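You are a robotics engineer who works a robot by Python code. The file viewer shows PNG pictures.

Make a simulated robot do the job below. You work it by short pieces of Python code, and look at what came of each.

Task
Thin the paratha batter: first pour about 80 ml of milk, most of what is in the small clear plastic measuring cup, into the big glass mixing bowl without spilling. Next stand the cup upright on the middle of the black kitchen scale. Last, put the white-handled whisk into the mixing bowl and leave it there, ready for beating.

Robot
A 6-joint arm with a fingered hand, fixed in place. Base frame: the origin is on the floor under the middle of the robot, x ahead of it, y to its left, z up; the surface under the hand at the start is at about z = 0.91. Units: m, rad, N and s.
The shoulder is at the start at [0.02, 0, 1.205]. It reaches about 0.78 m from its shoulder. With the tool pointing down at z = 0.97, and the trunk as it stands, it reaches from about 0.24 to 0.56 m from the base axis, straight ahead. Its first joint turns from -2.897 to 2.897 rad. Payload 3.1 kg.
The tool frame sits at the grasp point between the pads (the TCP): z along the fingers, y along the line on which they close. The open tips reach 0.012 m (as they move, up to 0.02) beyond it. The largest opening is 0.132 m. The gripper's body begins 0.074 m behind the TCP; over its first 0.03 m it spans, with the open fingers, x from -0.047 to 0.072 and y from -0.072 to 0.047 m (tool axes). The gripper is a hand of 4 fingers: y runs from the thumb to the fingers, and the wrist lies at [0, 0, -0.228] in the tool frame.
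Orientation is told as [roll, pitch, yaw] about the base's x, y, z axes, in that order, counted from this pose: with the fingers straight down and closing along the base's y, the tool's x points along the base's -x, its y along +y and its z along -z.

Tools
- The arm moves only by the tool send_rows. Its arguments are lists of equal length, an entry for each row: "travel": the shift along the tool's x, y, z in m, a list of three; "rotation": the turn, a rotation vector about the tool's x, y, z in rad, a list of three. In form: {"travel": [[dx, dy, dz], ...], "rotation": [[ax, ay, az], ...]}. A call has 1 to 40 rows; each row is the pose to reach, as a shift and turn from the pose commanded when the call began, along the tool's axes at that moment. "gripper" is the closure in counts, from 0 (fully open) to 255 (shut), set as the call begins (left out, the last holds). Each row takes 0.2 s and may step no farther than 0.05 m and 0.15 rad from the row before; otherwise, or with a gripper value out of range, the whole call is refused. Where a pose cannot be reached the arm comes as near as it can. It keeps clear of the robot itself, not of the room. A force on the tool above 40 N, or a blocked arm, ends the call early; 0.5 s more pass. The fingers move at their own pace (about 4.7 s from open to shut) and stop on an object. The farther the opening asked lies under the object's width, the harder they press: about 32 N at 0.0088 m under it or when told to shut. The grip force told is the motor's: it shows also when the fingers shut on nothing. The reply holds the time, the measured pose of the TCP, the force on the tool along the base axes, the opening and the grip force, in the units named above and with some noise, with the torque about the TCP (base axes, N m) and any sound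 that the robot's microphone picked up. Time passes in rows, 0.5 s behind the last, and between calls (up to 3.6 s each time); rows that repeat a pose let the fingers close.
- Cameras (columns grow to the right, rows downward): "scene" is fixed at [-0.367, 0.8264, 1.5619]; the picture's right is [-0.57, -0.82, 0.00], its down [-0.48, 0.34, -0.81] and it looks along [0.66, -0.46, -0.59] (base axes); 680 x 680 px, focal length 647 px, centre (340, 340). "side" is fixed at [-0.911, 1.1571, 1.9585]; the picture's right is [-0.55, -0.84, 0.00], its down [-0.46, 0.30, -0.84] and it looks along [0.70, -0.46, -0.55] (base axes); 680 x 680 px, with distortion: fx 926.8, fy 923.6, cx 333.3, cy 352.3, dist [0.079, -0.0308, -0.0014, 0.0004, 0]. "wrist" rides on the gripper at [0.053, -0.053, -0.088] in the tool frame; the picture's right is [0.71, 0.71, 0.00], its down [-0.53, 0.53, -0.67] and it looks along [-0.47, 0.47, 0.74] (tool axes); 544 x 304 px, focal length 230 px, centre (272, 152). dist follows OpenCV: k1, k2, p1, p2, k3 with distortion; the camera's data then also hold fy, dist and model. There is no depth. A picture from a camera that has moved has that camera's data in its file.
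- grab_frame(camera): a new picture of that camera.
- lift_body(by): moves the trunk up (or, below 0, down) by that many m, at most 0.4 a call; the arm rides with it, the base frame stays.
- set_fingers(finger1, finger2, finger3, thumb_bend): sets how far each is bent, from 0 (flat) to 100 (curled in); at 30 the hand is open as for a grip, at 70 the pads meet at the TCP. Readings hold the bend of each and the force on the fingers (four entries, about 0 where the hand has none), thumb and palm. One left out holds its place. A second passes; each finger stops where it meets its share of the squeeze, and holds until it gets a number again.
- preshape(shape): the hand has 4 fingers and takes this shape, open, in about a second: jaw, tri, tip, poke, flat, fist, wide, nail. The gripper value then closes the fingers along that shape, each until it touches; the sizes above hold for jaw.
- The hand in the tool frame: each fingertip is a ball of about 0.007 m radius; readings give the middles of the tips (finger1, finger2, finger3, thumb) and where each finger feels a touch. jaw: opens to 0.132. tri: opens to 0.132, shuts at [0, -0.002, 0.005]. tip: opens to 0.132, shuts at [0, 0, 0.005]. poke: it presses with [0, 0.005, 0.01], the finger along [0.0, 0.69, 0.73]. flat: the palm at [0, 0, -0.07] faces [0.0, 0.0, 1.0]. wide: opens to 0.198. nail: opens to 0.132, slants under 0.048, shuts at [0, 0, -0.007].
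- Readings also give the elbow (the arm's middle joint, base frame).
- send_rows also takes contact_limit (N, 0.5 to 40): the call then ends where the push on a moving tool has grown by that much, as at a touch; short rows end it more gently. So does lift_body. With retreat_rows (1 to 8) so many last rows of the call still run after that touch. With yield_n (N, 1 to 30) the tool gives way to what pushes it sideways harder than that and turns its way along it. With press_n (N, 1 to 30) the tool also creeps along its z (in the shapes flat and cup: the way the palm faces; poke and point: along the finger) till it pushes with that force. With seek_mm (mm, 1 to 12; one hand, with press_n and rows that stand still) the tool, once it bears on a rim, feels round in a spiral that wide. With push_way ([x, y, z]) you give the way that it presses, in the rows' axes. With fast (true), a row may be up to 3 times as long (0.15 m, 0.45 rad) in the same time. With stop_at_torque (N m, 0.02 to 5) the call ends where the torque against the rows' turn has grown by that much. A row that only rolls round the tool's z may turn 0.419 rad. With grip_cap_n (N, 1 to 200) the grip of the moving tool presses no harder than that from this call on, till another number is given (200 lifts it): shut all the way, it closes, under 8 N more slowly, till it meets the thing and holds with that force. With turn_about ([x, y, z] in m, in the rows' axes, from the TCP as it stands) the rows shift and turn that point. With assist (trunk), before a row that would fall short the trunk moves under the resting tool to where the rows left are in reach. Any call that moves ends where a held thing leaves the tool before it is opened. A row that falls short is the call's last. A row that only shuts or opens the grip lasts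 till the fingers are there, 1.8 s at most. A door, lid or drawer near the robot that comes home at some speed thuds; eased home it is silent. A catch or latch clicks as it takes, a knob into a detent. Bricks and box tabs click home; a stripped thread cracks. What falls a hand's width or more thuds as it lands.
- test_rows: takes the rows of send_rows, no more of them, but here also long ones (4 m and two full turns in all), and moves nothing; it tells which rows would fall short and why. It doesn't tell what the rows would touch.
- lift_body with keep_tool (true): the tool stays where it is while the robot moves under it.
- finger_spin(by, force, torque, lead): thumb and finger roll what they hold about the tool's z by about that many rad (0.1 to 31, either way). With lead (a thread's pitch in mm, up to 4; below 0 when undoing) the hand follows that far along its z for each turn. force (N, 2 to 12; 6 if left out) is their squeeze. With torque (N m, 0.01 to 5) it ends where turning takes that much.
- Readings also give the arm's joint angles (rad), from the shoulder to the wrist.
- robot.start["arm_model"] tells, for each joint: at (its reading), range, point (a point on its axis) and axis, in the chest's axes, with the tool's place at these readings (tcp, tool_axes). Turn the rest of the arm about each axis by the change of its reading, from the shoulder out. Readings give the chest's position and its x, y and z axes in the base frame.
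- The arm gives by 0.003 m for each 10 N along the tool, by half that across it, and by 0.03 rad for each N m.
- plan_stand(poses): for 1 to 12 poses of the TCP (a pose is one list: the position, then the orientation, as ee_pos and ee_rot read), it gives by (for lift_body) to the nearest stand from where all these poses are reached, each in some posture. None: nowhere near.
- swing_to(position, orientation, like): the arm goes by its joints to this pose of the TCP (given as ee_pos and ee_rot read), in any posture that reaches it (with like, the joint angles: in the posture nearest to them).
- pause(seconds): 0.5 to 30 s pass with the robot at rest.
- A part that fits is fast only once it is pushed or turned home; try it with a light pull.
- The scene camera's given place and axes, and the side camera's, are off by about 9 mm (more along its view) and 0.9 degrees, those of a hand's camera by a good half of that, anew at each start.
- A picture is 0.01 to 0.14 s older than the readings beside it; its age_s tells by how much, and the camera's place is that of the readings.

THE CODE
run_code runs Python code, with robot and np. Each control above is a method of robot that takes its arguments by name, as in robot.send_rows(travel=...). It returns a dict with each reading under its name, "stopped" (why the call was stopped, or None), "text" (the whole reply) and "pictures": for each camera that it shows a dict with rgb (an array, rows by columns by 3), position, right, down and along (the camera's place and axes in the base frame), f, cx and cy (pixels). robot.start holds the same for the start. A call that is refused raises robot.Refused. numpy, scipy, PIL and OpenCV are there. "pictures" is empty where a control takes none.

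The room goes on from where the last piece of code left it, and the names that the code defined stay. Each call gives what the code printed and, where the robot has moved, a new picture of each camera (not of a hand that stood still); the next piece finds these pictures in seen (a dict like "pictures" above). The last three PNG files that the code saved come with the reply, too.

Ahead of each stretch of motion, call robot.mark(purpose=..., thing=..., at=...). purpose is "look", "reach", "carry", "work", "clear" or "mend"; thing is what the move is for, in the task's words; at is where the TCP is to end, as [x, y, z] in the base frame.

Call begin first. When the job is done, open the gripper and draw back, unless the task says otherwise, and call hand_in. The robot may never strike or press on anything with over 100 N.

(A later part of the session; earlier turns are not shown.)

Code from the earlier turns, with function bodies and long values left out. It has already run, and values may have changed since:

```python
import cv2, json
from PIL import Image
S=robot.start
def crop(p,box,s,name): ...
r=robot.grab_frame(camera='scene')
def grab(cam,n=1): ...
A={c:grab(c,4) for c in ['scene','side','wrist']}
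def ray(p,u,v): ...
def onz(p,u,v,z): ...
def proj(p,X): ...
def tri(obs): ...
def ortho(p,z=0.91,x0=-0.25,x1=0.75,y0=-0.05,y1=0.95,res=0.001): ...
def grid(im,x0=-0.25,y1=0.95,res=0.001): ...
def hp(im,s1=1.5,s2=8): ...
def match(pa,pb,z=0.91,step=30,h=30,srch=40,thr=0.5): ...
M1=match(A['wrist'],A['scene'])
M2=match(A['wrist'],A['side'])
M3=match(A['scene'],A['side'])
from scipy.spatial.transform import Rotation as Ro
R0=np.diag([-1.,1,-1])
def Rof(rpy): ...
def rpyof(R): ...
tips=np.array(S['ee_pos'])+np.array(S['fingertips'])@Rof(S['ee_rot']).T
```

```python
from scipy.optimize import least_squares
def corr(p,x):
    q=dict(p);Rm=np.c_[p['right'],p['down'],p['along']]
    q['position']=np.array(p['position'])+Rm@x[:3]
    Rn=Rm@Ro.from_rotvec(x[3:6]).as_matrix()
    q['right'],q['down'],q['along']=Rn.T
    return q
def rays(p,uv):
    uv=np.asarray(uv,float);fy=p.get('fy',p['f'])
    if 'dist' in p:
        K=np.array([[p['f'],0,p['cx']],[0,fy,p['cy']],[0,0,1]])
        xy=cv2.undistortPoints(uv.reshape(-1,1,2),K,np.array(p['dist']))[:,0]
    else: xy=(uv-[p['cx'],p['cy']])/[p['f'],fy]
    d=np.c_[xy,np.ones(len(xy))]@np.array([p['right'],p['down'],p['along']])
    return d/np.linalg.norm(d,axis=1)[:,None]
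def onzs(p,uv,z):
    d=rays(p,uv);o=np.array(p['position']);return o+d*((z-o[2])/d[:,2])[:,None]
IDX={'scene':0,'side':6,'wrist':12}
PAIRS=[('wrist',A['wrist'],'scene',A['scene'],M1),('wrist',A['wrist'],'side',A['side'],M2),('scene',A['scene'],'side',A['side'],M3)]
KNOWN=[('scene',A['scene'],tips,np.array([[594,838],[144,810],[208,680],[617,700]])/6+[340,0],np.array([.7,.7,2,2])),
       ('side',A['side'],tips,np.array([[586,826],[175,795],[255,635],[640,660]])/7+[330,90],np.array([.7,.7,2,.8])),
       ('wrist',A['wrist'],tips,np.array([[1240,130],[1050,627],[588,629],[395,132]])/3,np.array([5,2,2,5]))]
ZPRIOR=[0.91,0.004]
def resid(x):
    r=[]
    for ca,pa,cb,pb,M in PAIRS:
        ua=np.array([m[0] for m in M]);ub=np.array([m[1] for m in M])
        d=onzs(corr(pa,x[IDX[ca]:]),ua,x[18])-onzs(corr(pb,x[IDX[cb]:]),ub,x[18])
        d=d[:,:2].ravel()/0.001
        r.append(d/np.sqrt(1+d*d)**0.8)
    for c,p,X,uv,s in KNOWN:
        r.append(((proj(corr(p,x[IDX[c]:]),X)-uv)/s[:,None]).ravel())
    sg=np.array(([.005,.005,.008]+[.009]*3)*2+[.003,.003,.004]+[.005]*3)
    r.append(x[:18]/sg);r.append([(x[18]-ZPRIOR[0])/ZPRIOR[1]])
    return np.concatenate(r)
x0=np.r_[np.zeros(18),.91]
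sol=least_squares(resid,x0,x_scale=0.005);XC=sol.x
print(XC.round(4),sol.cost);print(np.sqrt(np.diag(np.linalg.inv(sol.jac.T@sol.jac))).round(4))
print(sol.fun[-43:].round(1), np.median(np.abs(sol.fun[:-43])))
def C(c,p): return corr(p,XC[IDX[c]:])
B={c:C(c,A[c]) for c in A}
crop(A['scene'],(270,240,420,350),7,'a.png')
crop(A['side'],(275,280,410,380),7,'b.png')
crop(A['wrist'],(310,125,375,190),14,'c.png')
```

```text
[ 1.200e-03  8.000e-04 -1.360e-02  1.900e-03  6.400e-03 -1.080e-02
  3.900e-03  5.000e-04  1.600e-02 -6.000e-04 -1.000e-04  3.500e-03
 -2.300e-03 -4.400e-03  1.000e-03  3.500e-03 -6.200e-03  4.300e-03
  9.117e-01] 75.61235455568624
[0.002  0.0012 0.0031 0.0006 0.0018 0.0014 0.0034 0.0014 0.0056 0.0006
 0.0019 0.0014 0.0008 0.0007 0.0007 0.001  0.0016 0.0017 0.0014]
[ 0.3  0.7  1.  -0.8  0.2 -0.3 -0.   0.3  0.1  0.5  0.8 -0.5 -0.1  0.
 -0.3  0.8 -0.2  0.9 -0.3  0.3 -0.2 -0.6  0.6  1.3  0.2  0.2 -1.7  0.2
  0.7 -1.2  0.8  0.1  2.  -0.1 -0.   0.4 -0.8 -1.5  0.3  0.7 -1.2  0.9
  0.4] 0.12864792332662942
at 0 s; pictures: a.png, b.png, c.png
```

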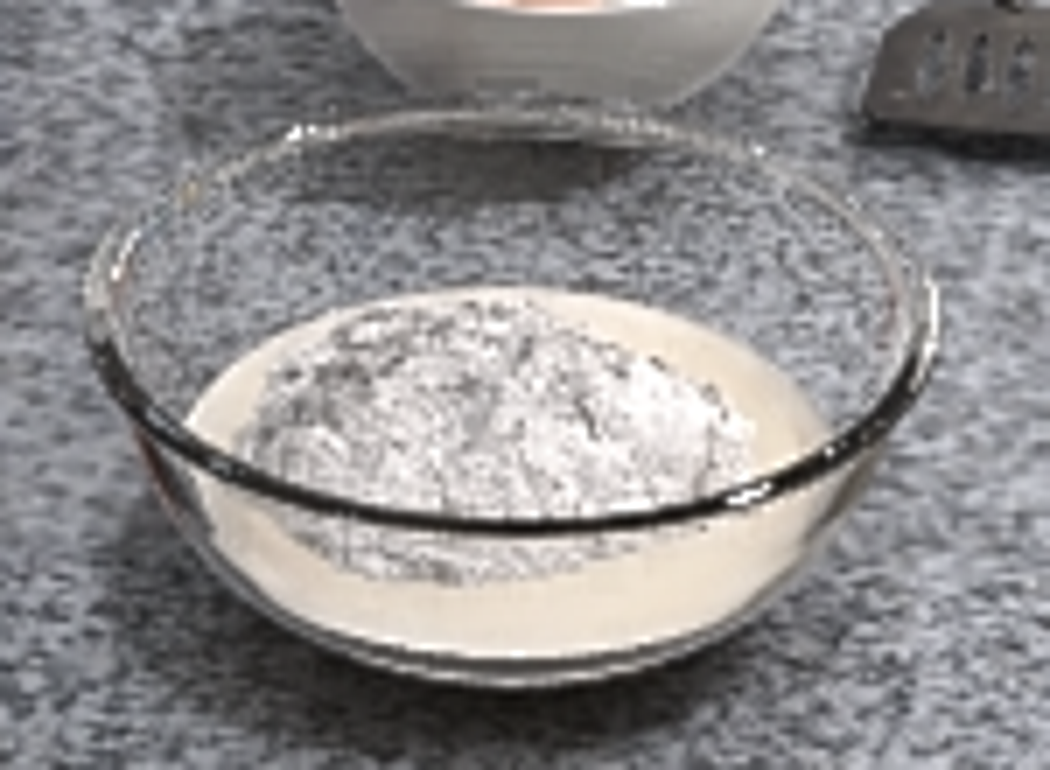

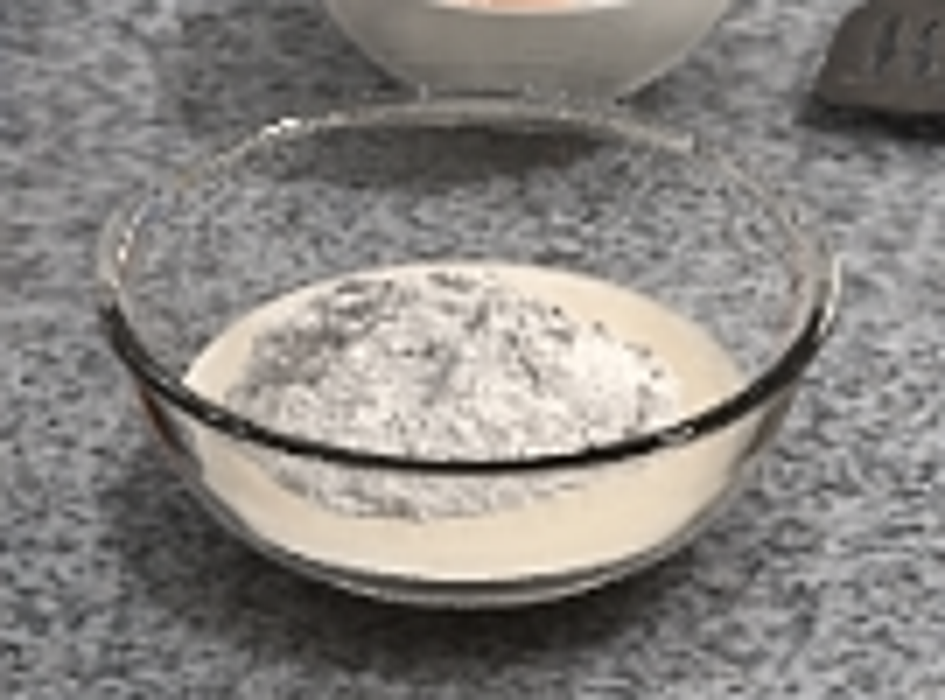

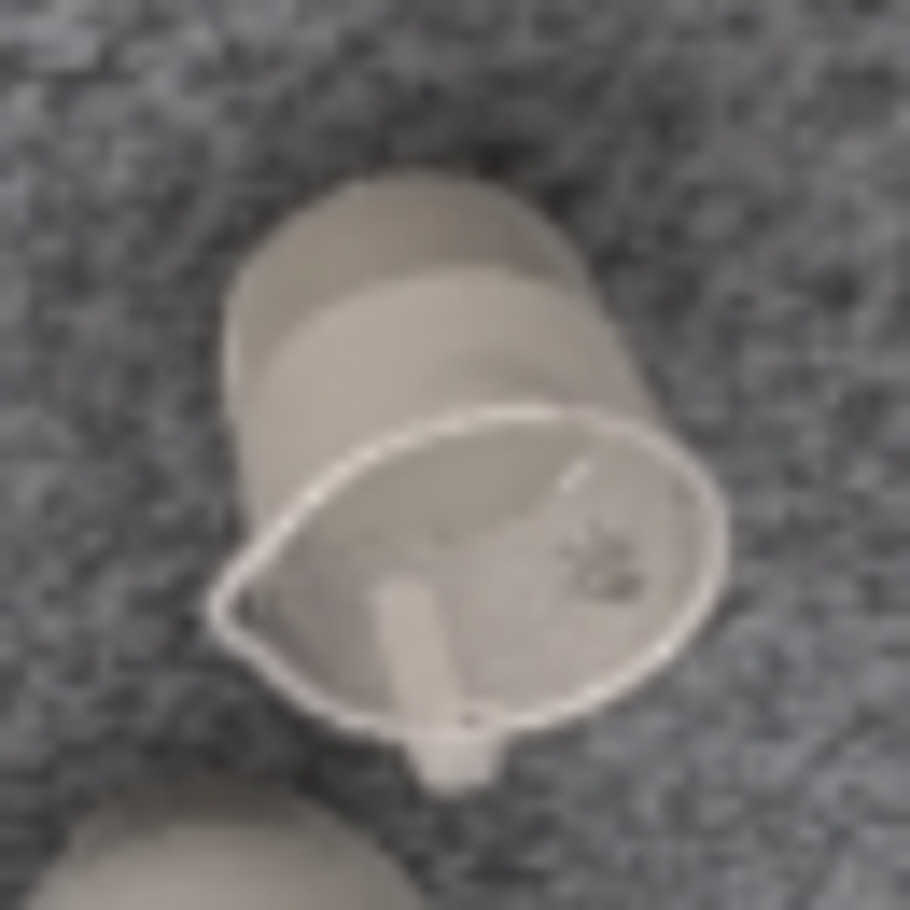

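```python
def fitcirc(obs,x0,fixz=None):
    def f(x):
        z=x[2] if fixz is None else fixz
        return np.concatenate([np.linalg.norm(onzs(p,uv,z)[:,:2]-x[:2],axis=1)-x[3] for p,uv in obs])
    s=least_squares(f,x0);return s.x,np.abs(s.fun).max()
def sc(l,s,o): return np.array(l,float)/s+o
cs=lambda l:sc(l,8,[130,290]); cd=lambda l:sc(l,9,[160,320]); cw=lambda l:sc(l,14,[310,125])
rim=[(B['scene'],cs([[278,335],[300,283],[350,243],[300,388],[360,420],[430,430],[520,420],[600,390],[655,345],[673,300],[655,258]])),
     (B['side'],cd([[290,350],[315,300],[320,402],[400,436],[480,434],[560,415],[625,375],[650,325],[630,285]])),
     (B['wrist'],cw([[400,440],[520,412],[620,422],[700,480],[722,545],[690,625],[620,685],[540,722],[380,730]]))]
print('rim',fitcirc(rim,[.44,.56,.98,.035]))
base=[(B['scene'],cs([[358,625],[390,665],[445,694],[500,700],[570,688],[630,652],[665,605]])),
     (B['side'],cd([[345,640],[380,682],[430,705],[480,710],[550,695],[605,660],[632,620]])),
     (B['wrist'],cw([[240,275],[290,220],[350,185],[420,172],[490,183],[550,222]]))]
print('base',fitcirc(base,[.44,.56,.91,.035]),fitcirc(base,[.44,.56,.91,.035],XC[18]+.001))
lev=[(B['scene'],cs([[345,548],[400,574],[480,586],[560,573],[620,543],[660,505]])),
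     (B['side'],cd([[340,555],[400,583],[470,591],[540,582],[600,555],[635,522]])),
     (B['wrist'],cw([[265,365],[320,310],[400,275],[480,267],[550,283],[350,540],[440,540],[520,510]]))]
print('level',fitcirc(lev,[.44,.56,.95,.035]))
print('spout',tri([(B['scene'],*cs([525,188])),(B['side'],*cd([515,228])),(B['wrist'],*cw([213,610]))]))
print('handle tip',tri([(B['scene'],*cs([212,550])),(B['side'],*cd([204,570])),(B['wrist'],*cw([402,585]))]))
print('handle corner',tri([(B['scene'],*cs([170,350])),(B['side'],*cd([180,365])),(B['wrist'],*cw([457,788]))]))
bs=lambda l:sc(l,7,[270,240]); bd=lambda l:sc(l,7,[275,280]); bw=lambda l:sc(l,4,[180,0])
brim=[(B['scene'],bs([[95,300],[130,400],[220,468],[350,513],[520,530],[690,512],[830,458],[905,385],[930,300],[760,152],[300,135],[520,105],[190,193]])),
      (B['side'],bd([[108,280],[150,370],[240,430],[350,460],[470,470],[620,453],[750,400],[815,330],[830,270],[690,145],[285,127],[480,100]])),
      (B['wrist'],bw([[310,40],[200,70],[125,145],[88,240],[430,55],[520,130],[575,230],[275,512],[495,460],[108,350]]))]
print('bowl rim',fitcirc(brim,[.41,.27,.99,.1]))
bat=[(B['scene'],bs([[200,410],[260,350],[350,308],[500,286],[620,300],[740,350],[820,420],[380,640],[520,657],[660,635]])),
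     (B['side'],bd([[195,370],[260,308],[350,274],[470,262],[580,277],[680,322],[735,375],[350,565],[470,582],[600,560]])),
     (B['wrist'],bw([[155,255],[185,150],[250,95],[330,76],[420,98],[490,165],[518,260],[490,355],[420,418],[340,436],[250,415],[180,345]]))]
print('batter',fitcirc(bat,[.41,.27,.95,.08]))
ss=lambda l:sc(l,3.6,[140,350]); sd=lambda l:sc(l,5,[180,380])
print('T',tri([(B['scene'],*ss([752,596])),(B['side'],*sd([801,574])),(B['wrist'],1603/3,38/3)]))
print('logo',tri([(B['scene'],*ss([203,652])),(B['side'],*sd([230,620])),(B['wrist'],1497/3,319/3)]))
print('whisk tip',tri([(B['scene'],*ss([572,108])),(B['side'],*sd([612,105])),(B['wrist'],*bw([748,325]))]))
print('sugar knob',tri([(B['scene'],93,307),(B['side'],131,340),(B['wrist'],988/3,632/3)]))
print('jar knob',tri([(B['scene'],210,173),(B['side'],226,222),(B['wrist'],628/3,692/3)]))
print('kettle knob',tri([(B['side'],68,367),(B['wrist'],1472/3,775/3)]))
```

```text
rim (array([0.42667056, 0.54957265, 0.98927864, 0.03736083]), np.float64(0.001863778859566699))
base (array([0.42686897, 0.55089409, 0.91709167, 0.03003609]), np.float64(0.001454704464119539)) (array([0.42924267, 0.55053859, 0.91      , 0.02818228]), np.float64(0.004045082610683974))
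level (array([0.4271086 , 0.54952667, 0.94724326, 0.03260307]), np.float64(0.0014868857956339132))
spout (array([0.46160745, 0.52255078, 0.98888531]), [array([ 0.5, -0. ]), array([-0.8, -0.3]), array([ 0.1, -0.3])])
handle tip (array([0.46177101, 0.59921625, 0.92981724]), [array([-0.2,  0. ]), array([-0.2, -0.3]), array([ 0. , -0.3])])
handle corner (array([0.46281152, 0.59916072, 0.98006615]), [array([-0.2, -0.8]), array([-0.2,  0.3]), array([ 0.1, -0.3])])
bowl rim (array([0.40521476, 0.2731155 , 0.99047023, 0.10159532]), np.float64(0.0035133601077212695))
batter (array([0.40721567, 0.27385808, 0.94312848, 0.08377747]), np.float64(0.0025184814409119627))
T (array([0.03303933, 0.52431885, 0.93166881]), [array([ 0.1, -0.2]), array([-0.1,  0.2]), array([0. , 0.1])])
logo (array([0.11633217, 0.68746221, 0.93100165]), [array([0.1, 0. ]), array([0. , 0.1]), array([-0. ,  0.2])])
whisk tip (array([0.28625821, 0.43866436, 0.93044235]), [array([0.2, 0.9]), array([ 0.5, -0.3]), array([-0.2,  0.9])])
sugar knob (array([0.55004172, 0.65671685, 1.00021012]), [array([0.7, 0.9]), array([-0.1,  0. ]), array([-0.1,  0.7])])
jar knob (array([0.6760167 , 0.37920995, 1.12111336]), [array([0.6, 0.4]), array([-0.1,  1.1]), array([-0.6,  1.6])])
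kettle knob (array([0.30106806, 0.84343067, 1.14852305]), [array([0.5, 0.9]), array([-0.1,  0.8])])
at 0 s; pictures: none, as the robot has not moved
```

```python
from scipy.spatial.transform import Slerp
AM=S['arm_model'];CH=np.array(S['chest position'])
def fk(q,ch=None):
    ch=CH if ch is None else ch
    R=np.eye(3);t=np.zeros(3);pts=[]
    for i in range(7):
        p=np.array(AM['point'][i]);pts.append(R@p+t+ch)
        if i==2: continue
        a=np.array(AM['axis'][i]);a=a/np.linalg.norm(a)
        Ri=Ro.from_rotvec(a*(q[i]-AM['at'][i])).as_matrix()
        t=t+R@(p-Ri@p);R=R@Ri
    return R@np.array(AM['tcp'])+t+ch,R@np.array(AM['tool_axes']).T,np.array(pts)
J=[0,1,3,4,5,6];RG=np.array(AM['range'])[J]
def ik(p,R,q0,ch=None):
    def f(x):
        q=np.zeros(7);q[J]=x;pp,RR,_=fk(q,ch)
        return np.r_[pp-p,0.2*Ro.from_matrix(RR@R.T).as_rotvec(),1e-4*(x-np.array(q0)[J])]
    s=least_squares(f,np.clip(np.array(q0)[J],RG[:,0]+1e-4,RG[:,1]-1e-4),bounds=(RG[:,0],RG[:,1]));q=np.zeros(7);q[J]=s.x
    return q,np.linalg.norm(s.fun[:6])
d2r=np.pi/180
def Rgrasp(az,pitch):
    f=np.array([np.cos(az*d2r),np.sin(az*d2r),0]);z=f*np.cos(pitch*d2r)-np.array([0,0,1])*np.sin(pitch*d2r)
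    y=np.array([f[1],-f[0],0]);return np.c_[np.cross(y,z),y,z]
def rot(a,deg): a=np.array(a,float);return Ro.from_rotvec(a/np.linalg.norm(a)*deg*d2r).as_matrix()
def interp(p0,R0_,p1,R1,ts):
    sl=Slerp([0,1],Ro.from_matrix([R0_,R1]));return [(p0+(p1-p0)*t,sl(t).as_matrix()) for t in ts]
ZC=0.911;cup=np.array([.427,.550,ZC]);bowl=np.array([.406,.2735,.99])
Rg=Rgrasp(53,47);pg=cup+[0,0,.052]-Rg[:,2]*.012
q=np.array(S['joint angles'])
def show(path,q,ev=1):
    for i,(p,R) in enumerate(path):
        q,e=ik(p,R,q)
        if i%ev==0 or i==len(path)-1: print(p.round(3),q.round(2),round(e,4),'wrist',fk(q)[2][5].round(3))
    return q
q=show(interp(np.array(S['ee_pos']),R0,pg-Rg[:,2]*.09,Rg,np.linspace(0,1,9)),q,2)
q=show([(pg,Rg),(pg+[0,0,.1],Rg)],q)
fw=np.array([np.cos(53*d2r),np.sin(53*d2r),0]);rt=np.array([fw[1],-fw[0],0])
lip=cup+rt*.044+[0,0,.078]
for th in [0,20,40,60,75]:
    Q=rot(fw,th);L=bowl+[0,0,.1-.07*th/75]
    q=show([(L+Q@(pg-lip),Q@Rg)],q)
# scale outline, whisk
for c,f,pts in [('scene',ss,[[[270,466],[780,538]],[[823,590],[760,930]],[[690,980],[110,878]],[[72,820],[218,495]]]),('side',sd,[[[290,456],[840,526]],[[876,575],[797,860]],[[730,897],[145,808]],[[107,765],[232,485]]])]:
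    Ls=[np.cross(*np.c_[onzs(B[c],f(l),.931)[:,:2],[1,1]]) for l in pts]
    K=np.array([np.cross(Ls[i],Ls[(i+1)%4]) for i in range(4)]);K=K[:,:2]/K[:,2:]
    print(c,K.round(3).tolist(),K.mean(0))
print(onzs(B['scene'],ss([[331,434]]),.922),onzs(B['side'],sd([[350,432]]),.922),onzs(B['scene'],ss([[478,242]]),.926),onzs(B['side'],sd([[510,243]]),.926))
print(np.linalg.norm(np.diff(onzs(B['scene'],ss([[309,428],[354,441]]),.922),axis=0)))
```

```text
[0.332 0.222 1.278] [-0.62  0.31  0.    1.21 -0.    1.63 -0.95] 0.0 wrist [0.332 0.222 1.506]
[0.345 0.29  1.218] [-0.62  0.41  0.    1.3   0.21  1.34 -0.46] 0.0 wrist [0.355 0.24  1.44 ]
[0.359 0.358 1.158] [-0.67  0.49  0.    1.46  0.4   0.93 -0.04] 0.0 wrist [0.352 0.261 1.364]
[0.372 0.426 1.098] [-0.78  0.62  0.    1.55  0.58  0.47  0.38] 0.0 wrist [0.326 0.302 1.283]
[0.385 0.494 1.038] [-0.94  0.87  0.    1.41 -0.09  0.11  1.67] 0.0 wrist [0.292 0.37  1.204]
[0.422 0.543 0.972] [-0.94  1.28  0.    0.85 -0.03  0.27  1.61] 0.0 wrist [0.329 0.419 1.139]
[0.422 0.543 1.072] [-0.94  1.07  0.    0.88 -0.02  0.44  1.6 ] 0.0 wrist [0.329 0.419 1.239]
[0.366 0.293 1.073] [-0.59  0.36  0.    2.21  2.16  0.27 -0.85] 0.0 wrist [0.272 0.169 1.239]
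[0.363 0.295 1.07 ] [-0.44  0.46  0.    2.12  1.64  0.57 -0.25] 0.0 wrist [0.315 0.137 1.227]
[0.365 0.294 1.068] [-0.3   0.61  0.    1.99  1.51  0.89 -0.01] 0.0 wrist [0.357 0.105 1.195]
[0.372 0.289 1.063] [-0.21  0.81  0.    1.83  1.47  1.19  0.16] 0.0 wrist [0.393 0.078 1.147]
[0.379 0.284 1.058] [-0.16  0.99  0.    1.7   1.49  1.4   0.29] 0.0 wrist [0.414 0.063 1.101]
scene [[0.036, 0.489], [-0.082, 0.607], [0.07, 0.759], [0.187, 0.644]] [0.05255184 0.6246181 ]
side [[0.035, 0.489], [-0.084, 0.608], [0.069, 0.76], [0.187, 0.644]] [0.05185796 0.62514445]
[[0.18651101 0.60562929 0.922     ]] [[0.18578762 0.60635477 0.922     ]] [[0.2421397  0.51105532 0.926     ]] [[0.2407684  0.51085384 0.926     ]]
0.018462401087547545
at 0 s; pictures: none, as the robot has not moved
```

```python
scale=np.array([.0545,.6275,.931])
for dz in [0,-.13]:
    print('dz',dz);ch=CH+[0,0,dz];q=np.array(S['joint angles'])
    path=interp(np.array(S['ee_pos'])+[0,0,dz],R0,pg-Rg[:,2]*.09,Rg,np.linspace(0,1,5))+[(pg,Rg),(pg+[0,0,.06],Rg)]
    Q=rot(fw,20);p20=bowl+[0,0,.09]+Q@(pg-lip);R20=Q@Rg
    path+=interp(pg+[0,0,.1],Rg,p20,R20,[.25,.5,.75,1])
    Q=rot(fw,73);path+=[(bowl+[0,0,.03]+Q@(pg-lip),Q@Rg),(p20,R20)]
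    Rs=Rgrasp(88,47);ps=scale+[0,0,.052]-Rs[:,2]*.012
    path+=interp(p20,Rg,ps+[0,0,.06],Rs,[.1,.3,.5,.75,1])+[(ps,Rs)]
    for p,R in path:
        q,e=ik(p,R,q,ch);print(p.round(3),q.round(2),round(e,4),fk(q,ch)[2][3].round(2))
```

```text
dz 0
[0.332 0.222 1.278] [-0.62  0.31  0.    1.21 -0.    1.63 -0.95] 0.0 [0.11 0.07 1.46]
[0.345 0.29  1.218] [-0.62  0.41  0.    1.3   0.21  1.34 -0.46] 0.0 [0.13 0.08 1.44]
[0.359 0.358 1.158] [-0.67  0.49  0.    1.46  0.4   0.93 -0.04] 0.0 [0.14 0.1  1.43]
[0.372 0.426 1.098] [-0.78  0.62  0.    1.55  0.58  0.47  0.38] 0.0 [0.15 0.13 1.41]
[0.385 0.494 1.038] [-0.94  0.87  0.    1.41 -0.09  0.11  1.67] 0.0 [0.16 0.19 1.36]
[0.422 0.543 0.972] [-0.94  1.28  0.    0.85 -0.03  0.27  1.61] 0.0 [0.18 0.22 1.25]
[0.422 0.543 1.032] [-0.94  1.14  0.    0.9  -0.03  0.36  1.6 ] 0.0 [0.18 0.21 1.29]
[0.407 0.481 1.074] [-0.85  0.82  0.    1.37  0.5   0.24  1.09] 0.0 [0.17 0.17 1.37]
[0.393 0.419 1.075] [-0.74  0.65  0.    1.69  1.3   0.26  0.26] 0.0 [0.16 0.13 1.4 ]
[0.378 0.357 1.077] [-0.61  0.52  0.    1.93  1.59  0.4  -0.08] 0.0 [0.16 0.09 1.43]
[0.363 0.295 1.079] [-0.44  0.43  0.    2.11  1.59  0.57 -0.19] 0.0 [0.15 0.06 1.44]
[0.378 0.285 1.057] [-0.16  0.97  0.    1.71  1.48  1.37  0.27] 0.0 [0.26 0.04 1.33]
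[0.363 0.295 1.079] [-0.44  0.43  0.    2.11  1.59  0.57 -0.19] 0.0 [0.15 0.06 1.44]
[0.332 0.328 1.076] [-0.72  0.35  0.    2.22  2.28  0.24 -0.92] 0.0 [0.11 0.08 1.45]
[0.271 0.393 1.071] [-0.95  0.39  0.    2.17  2.57  0.2  -1.12] 0.0 [0.1  0.11 1.45]
[0.209 0.457 1.065] [-1.16  0.48  0.    2.05  2.78  0.14 -1.27] 0.0 [0.08 0.14 1.43]
[0.131 0.538 1.059] [-1.36  0.64  0.    1.78  2.62  0.03 -1.06] 0.0 [0.06 0.19 1.41]
[0.054 0.619 1.052] [-1.53  0.86  0.    1.39  2.86 -0.13 -1.3 ] 0.0086 [0.03 0.23 1.36]
[0.054 0.619 0.992] [-1.52  1.    0.    1.36  2.86 -0.03 -1.3 ] 0.0039 [0.03 0.25 1.33]
dz -0.13
[0.332 0.222 1.148] [-0.62  0.31  0.    1.21 -0.    1.63 -0.95] 0.0 [0.11 0.07 1.33]
[0.345 0.29  1.12 ] [-0.62  0.41  0.    1.17  0.21  1.46 -0.44] 0.0 [0.14 0.08 1.31]
[0.359 0.358 1.093] [-0.67  0.45  0.    1.27  0.35  1.14  0.06] 0.0 [0.14 0.09 1.31]
[0.372 0.426 1.065] [-0.78  0.5   0.    1.37  0.38  0.73  0.62] 0.0 [0.14 0.11 1.3 ]
[0.385 0.494 1.038] [-0.94  0.66  0.    1.28 -0.02  0.45  1.6 ] 0.0 [0.14 0.16 1.27]
[0.422 0.543 0.972] [-0.94  1.03  0.    0.85 -0.02  0.51  1.6 ] 0.0 [0.17 0.2  1.19]
[0.422 0.543 1.032] [-0.94  0.99  0.    0.7  -0.01  0.7   1.59] 0.0 [0.17 0.2  1.2 ]
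[0.407 0.481 1.074] [-0.85  0.65  0.    1.17  0.2   0.59  1.41] 0.0 [0.15 0.14 1.27]
[0.393 0.419 1.075] [-0.75  0.44  0.    1.51  0.52  0.52  1.09] 0.0 [0.13 0.1  1.31]
[0.378 0.357 1.077] [-0.61  0.28  0.    1.76  0.82  0.57  0.77] 0.0 [0.11 0.06 1.33]
[0.363 0.295 1.079] [-0.44  0.15  0.    1.94  0.99  0.7   0.55] 0.0 [0.09 0.03 1.34]
[0.378 0.285 1.057] [-0.16  0.62  0.    1.77  1.43  1.41  0.56] 0.0 [0.2  0.03 1.28]
[0.363 0.295 1.079] [-0.44  0.15  0.    1.94  0.99  0.7   0.55] 0.0 [0.09 0.03 1.34]
[0.332 0.328 1.076] [-0.72  0.06  0.    2.03  0.52  0.37  0.89] 0.0 [0.06 0.03 1.35]
[0.271 0.393 1.071] [-0.95  0.1   0.    2.    0.35  0.32  1.13] 0.0 [0.06 0.05 1.34]
[0.209 0.457 1.065] [-1.16  0.2   0.    1.89  0.16  0.31  1.36] 0.0 [0.06 0.08 1.34]
[0.131 0.538 1.059] [-1.36  0.4   0.    1.63  0.04  0.36  1.52] 0.0 [0.05 0.13 1.31]
[0.054 0.619 1.052] [-1.51  0.67  0.    1.21  0.04  0.51  1.52] 0.0 [0.03 0.2  1.27]
[0.054 0.619 0.992] [-1.51  0.74  0.    1.31  0.05  0.34  1.5 ] 0.0 [0.03 0.21 1.25]
at 0 s; pictures: none, as the robot has not moved
```

```python
CMD={'p':np.array(S['ee_pos'],float),'R':Rof(S['ee_rot'])}
LAST=S
def torows(path):
    p0,Rc=CMD['p'],CMD['R']
    return dict(travel=[(Rc.T@(p-p0)).tolist() for p,R in path],rotation=[Ro.from_matrix(Rc.T@R).as_rotvec().tolist() for p,R in path])
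def steps(path):
    pp=[(CMD['p'],CMD['R'])]+list(path)
    return max(np.linalg.norm(b[0]-a[0]) for a,b in zip(pp,pp[1:])),max(Ro.from_matrix(a[1].T@b[1]).magnitude() for a,b in zip(pp,pp[1:]))
def go(path,**kw):
    global LAST
    r=robot.send_rows(**torows(path),**kw);LAST=r
    if r['stopped'] is None: CMD['p'],CMD['R']=np.array(path[-1][0]),np.array(path[-1][1])
    else: CMD['p'],CMD['R']=np.array(r['ee_pos'],float),Rof(r['ee_rot'])
    print(r['text']);print('err',(np.array(r['ee_pos'])-path[-1][0]).round(4),Ro.from_matrix(Rof(r['ee_rot'])@path[-1][1].T).as_rotvec().round(3))
    return r
def ease(n): t=np.arange(1,n+1)/n;return (1-np.cos(np.pi*t))/2
def line(p,R,n): return interp(CMD['p'],CMD['R'],np.array(p,float),R,ease(n))
def bez(pts,t):
    pts=[np.array(a,float) for a in pts]
    while len(pts)>1: pts=[a+(b-a)*t for a,b in zip(pts,pts[1:])]
    return pts[0]
pre=pg-Rg[:,2]*.085
robot.mark(purpose='reach',thing='small clear plastic measuring cup',at=pg.tolist())
r=robot.lift_body(by=-0.14);print(r['text'])
CMD['p']=CMD['p']+[0,0,-.14]
assert np.linalg.norm(CMD['p']-r['ee_pos'])<.01
ts=ease(28);path=line(pre,Rg,28)
path=[(bez([CMD['p'],pre-Rg[:,2]*.09,pre],t),R) for t,(p,R) in zip(ts,path)]
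print(steps(path));t=robot.test_rows(**torows(path));print(t)
```

```text
time: 2.3
ee_pos: [0.3307, 0.2218, 1.1401]
ee_rot: [-0.002, 0.002, -0.001]
force: [0.2, -0.1, 0.3]
ft_torque: [-0.01, -0.02, 0.02]
opening: 0.1318
gripper_force: 0.0
shape: jaw
bend: [30.0, 30.0, 30.0, 30.0]
finger forces: [0.1, 0.1, 0.0, 0.0, 0.0, 0.0]
fingertips: [[0.0726, -0.0002, 0.0049], [-0.0003, 0.0718, 0.0045], [-0.0723, -0.001, 0.0052], [-0.0002, -0.0724, 0.0049]]
joint angles: [-0.621, 0.298, 0.0, 1.211, 0.0, 1.634, -0.951]
elbow: [0.1122, 0.066, 1.3193]
trunk travel left (down, up): [-0.189, 0.196]
chest position: [0.0014, 0.0013, 1.0643]
chest axes: [[1.0, 0.0, -0.0008], [0.0, 1.0, -0.0012], [0.0008, 0.0012, 1.0]]
(np.float64(0.018586452193445402), 0.12792965101383866)
{'stopped': None, 'text': 'every row is in reach\nfingertips at the last pose, as now bent (base frame): [[0.418, 0.542, 1.081], [0.444, 0.456, 1.032], [0.355, 0.458, 0.983], [0.328, 0.543, 1.032]]', 'every row is in reach': '', 'fingertips at the last pose, as now bent (base frame)': [[0.418, 0.542, 1.081], [0.444, 0.456, 1.032], [0.355, 0.458, 0.983], [0.328, 0.543, 1.032]], 'pictures': {}}
at 2 s; pictures: scene, wrist, side
```

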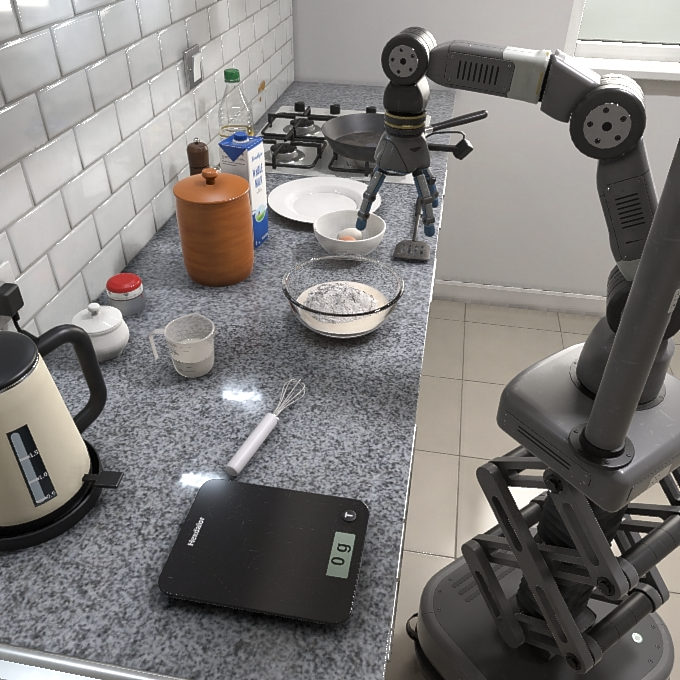

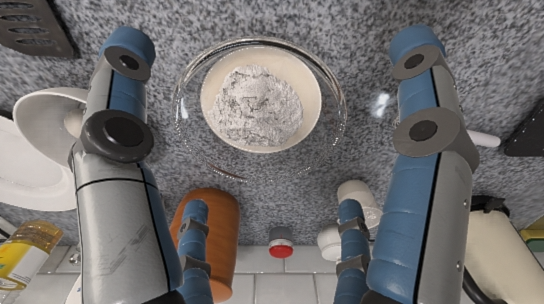

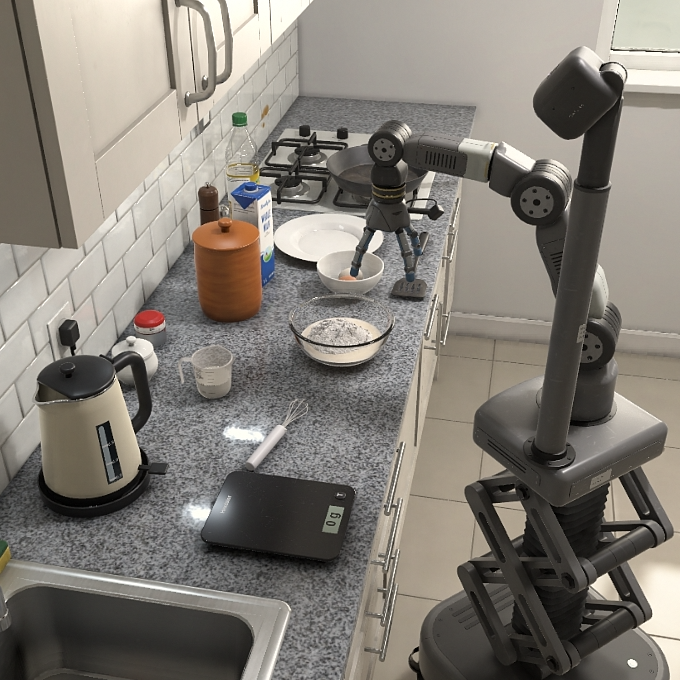

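```python
W1=dict(seen);r1=r
r=go(path,gripper=55)
W2={c:grab(c,3) for c in A};r2=r
crop(W2['wrist'],(0,0,544,304),3,'a.png')
crop(W2['scene'],(130,150,400,420),4,'b.png')
crop(W2['side'],(160,200,400,420),4,'c.png')
```

```text
time: 8.9
ee_pos: [0.3847, 0.4968, 1.0382]
ee_rot: [0.001, 0.755, -2.212]
force: [0.5, -0.3, 0.4]
ft_torque: [0.0, -0.01, 0.02]
opening: 0.1022
gripper_force: 0.0
shape: jaw
bend: [39.0, 39.0, 39.0, 40.0]
finger forces: [0.0, 0.0, 0.0, 0.0, 0.0, 0.0]
fingertips: [[0.0581, 0.0001, 0.0055], [-0.0003, 0.0582, 0.0049], [-0.0581, -0.0001, 0.005], [0.0001, -0.0576, 0.0045]]
joint angles: [-0.941, 0.646, 0.0, 1.272, -0.019, 0.466, 1.597]
elbow: [0.1337, 0.1571, 1.2664]
joints allow a turn about the tool's z of: [1.396, -4.538]
trunk travel left (down, up): [-0.189, 0.196]
chest position: [0.0014, 0.0018, 1.0644]
chest axes: [[1.0, 0.0, -0.0008], [0.0, 1.0, -0.0017], [0.0008, 0.0017, 1.0]]
err [-0.0025 -0.0004  0.0043] [ 0.003 -0.003  0.004]
at 9 s; pictures: scene, wrist, side, a.png, b.png, c.png
```

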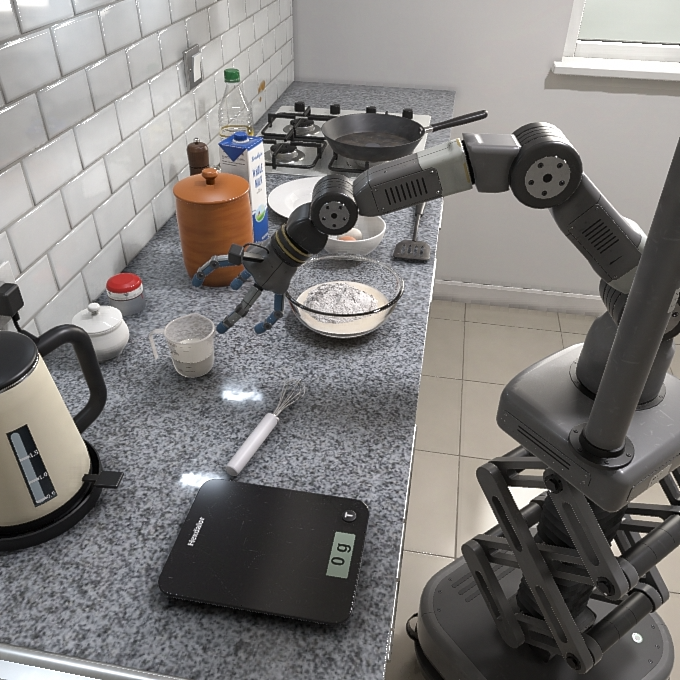

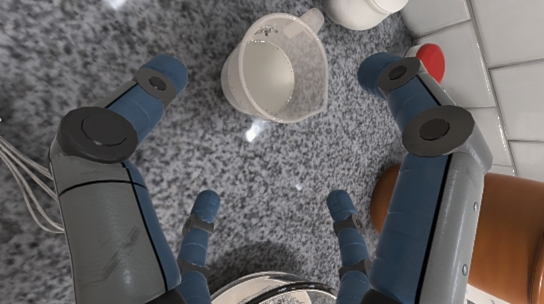

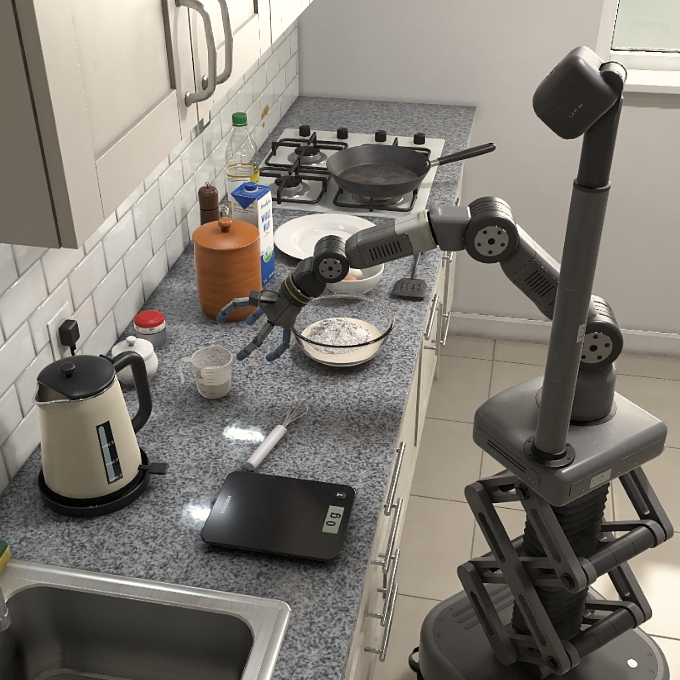

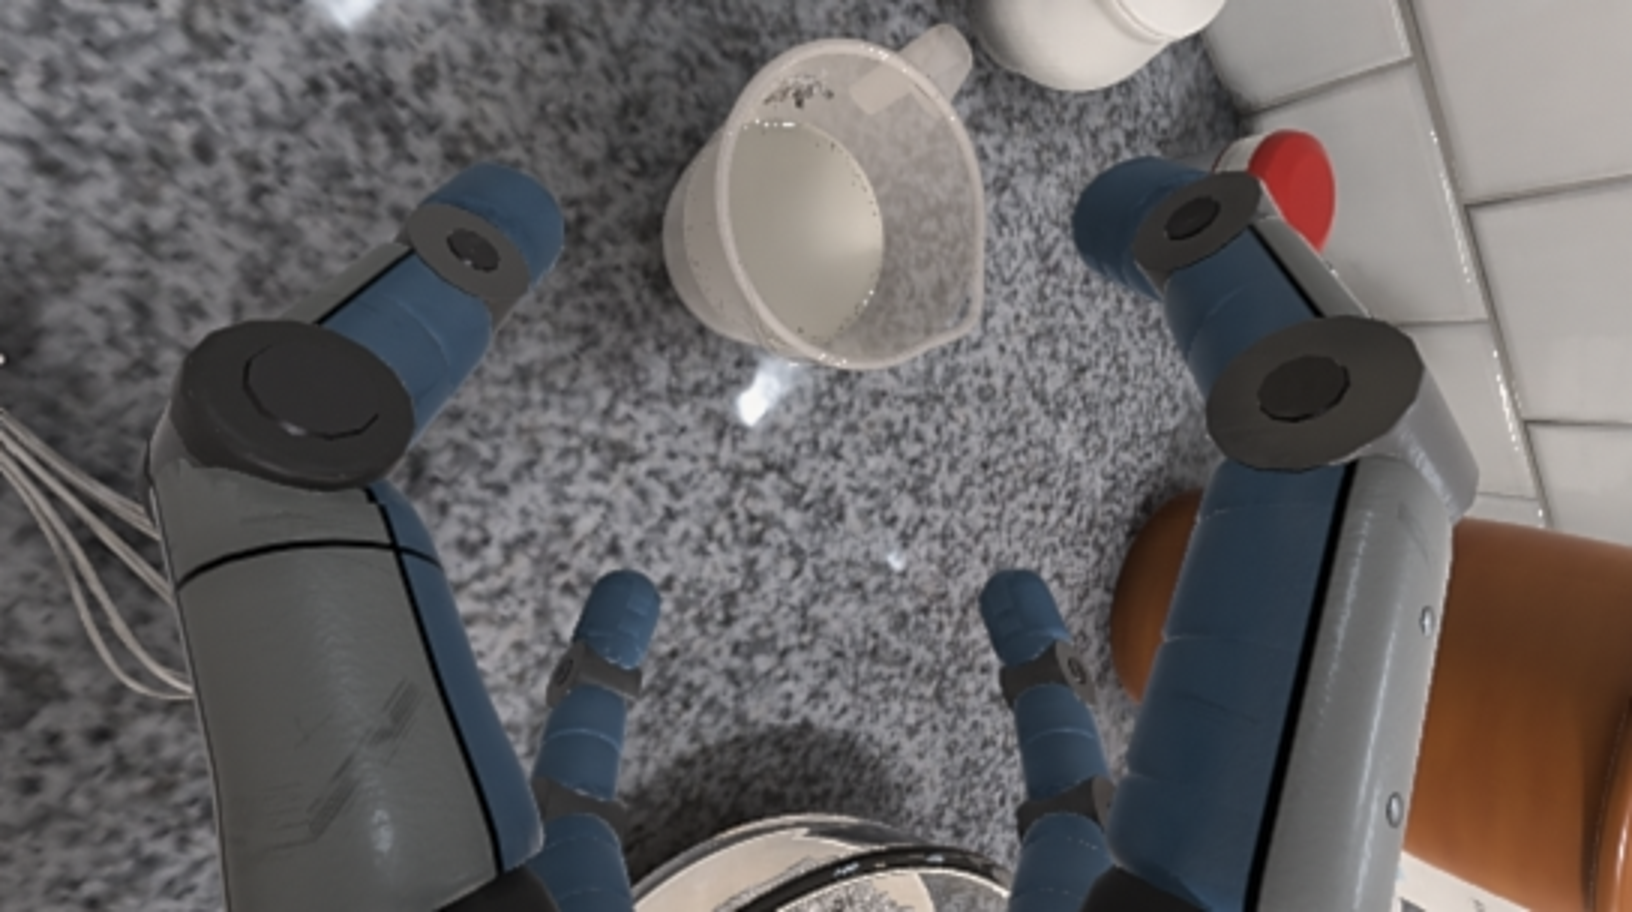

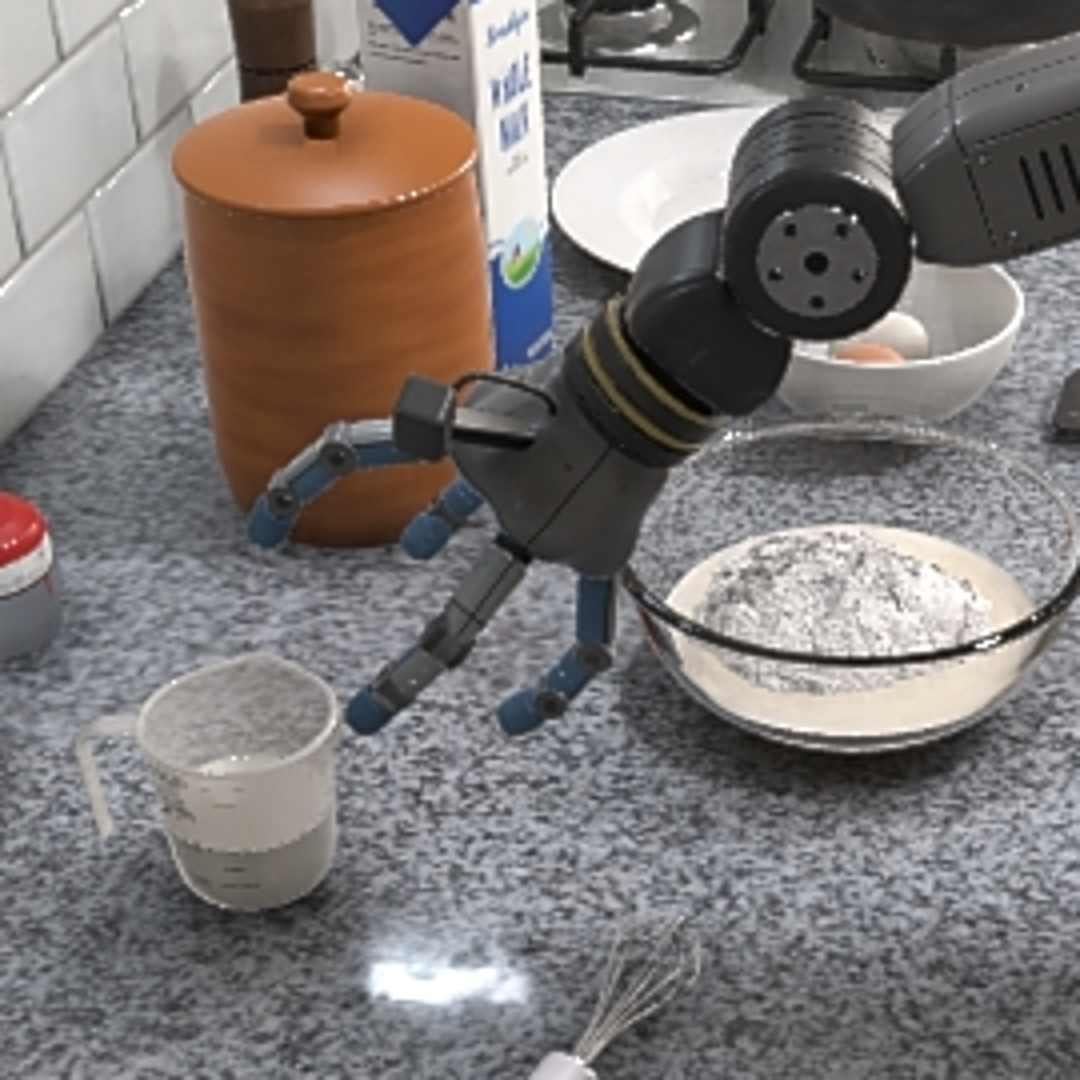

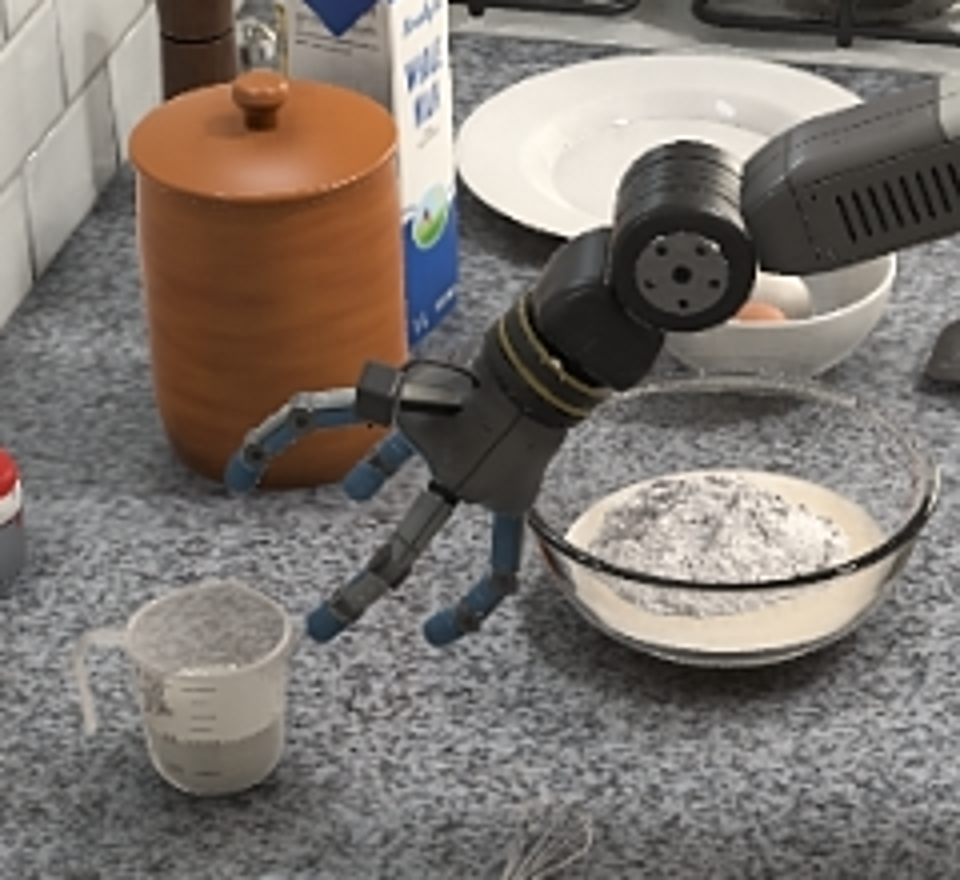

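```python
def tipsof(r): return np.array(r['ee_pos'])+np.array(r['fingertips'])@Rof(r['ee_rot']).T
t2=tipsof(r2)
print((proj(B['scene'],t2)-[130,150])*4,(proj(B['side'],t2)-[160,200])*4,proj(C('wrist',W2['wrist']),t2)*3)
KNOWN+=[('scene',A['scene'],t2,sc([[265,531],[419,543],[517,718],[364,717]],4,[130,150]),np.full(4,.7)),
        ('side',A['side'],t2,sc([[240,478],[359,486],[439,631],[321,626]],4,[160,200]),np.full(4,.7))]
for w in [W1['wrist'],W2['wrist']]:
    M=match(w,A['scene']);print(len(M));PAIRS.append(('wrist',w,'scene',A['scene'],M))
sol=least_squares(resid,XC,x_scale=0.005);XC=sol.x;print(XC.round(4),sol.cost,np.median(np.abs(sol.fun)))
B={c:C(c,A[c]) for c in A};w2=C('wrist',W2['wrist'])
crop(w2,(212,0,340,128),8,'a.png')
crop(grab('side',6),(170,335,245,410),12,'b.png')
crop(grab('scene',6),(145,305,225,385),12,'c.png')
```

```text
[[265.90778824 532.57895684]
 [417.57831845 545.77231345]
 [509.58144036 716.19734291]
 [363.39696509 712.99826839]] [[240.06177234 479.25812651]
 [356.68819145 489.51193008]
 [434.13009419 630.52119878]
 [320.8973468  624.05490368]] [[1158.68585445  211.93936415]
 [1031.49257167  599.8585243 ]
 [ 639.4677275   599.83764756]
 [ 529.9822517   221.26339926]]
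102
55
[ 1.10e-03  2.90e-03 -2.02e-02  2.20e-03  7.30e-03 -1.16e-02  3.70e-03
  2.70e-03  5.90e-03 -2.00e-04  4.00e-04  2.90e-03  1.00e-04 -4.50e-03
 -2.20e-03  4.20e-03 -7.30e-03  3.80e-03  9.11e-01] 207.24782301296443 0.2180611130756003
at 9 s; pictures: a.png, b.png, c.png
```

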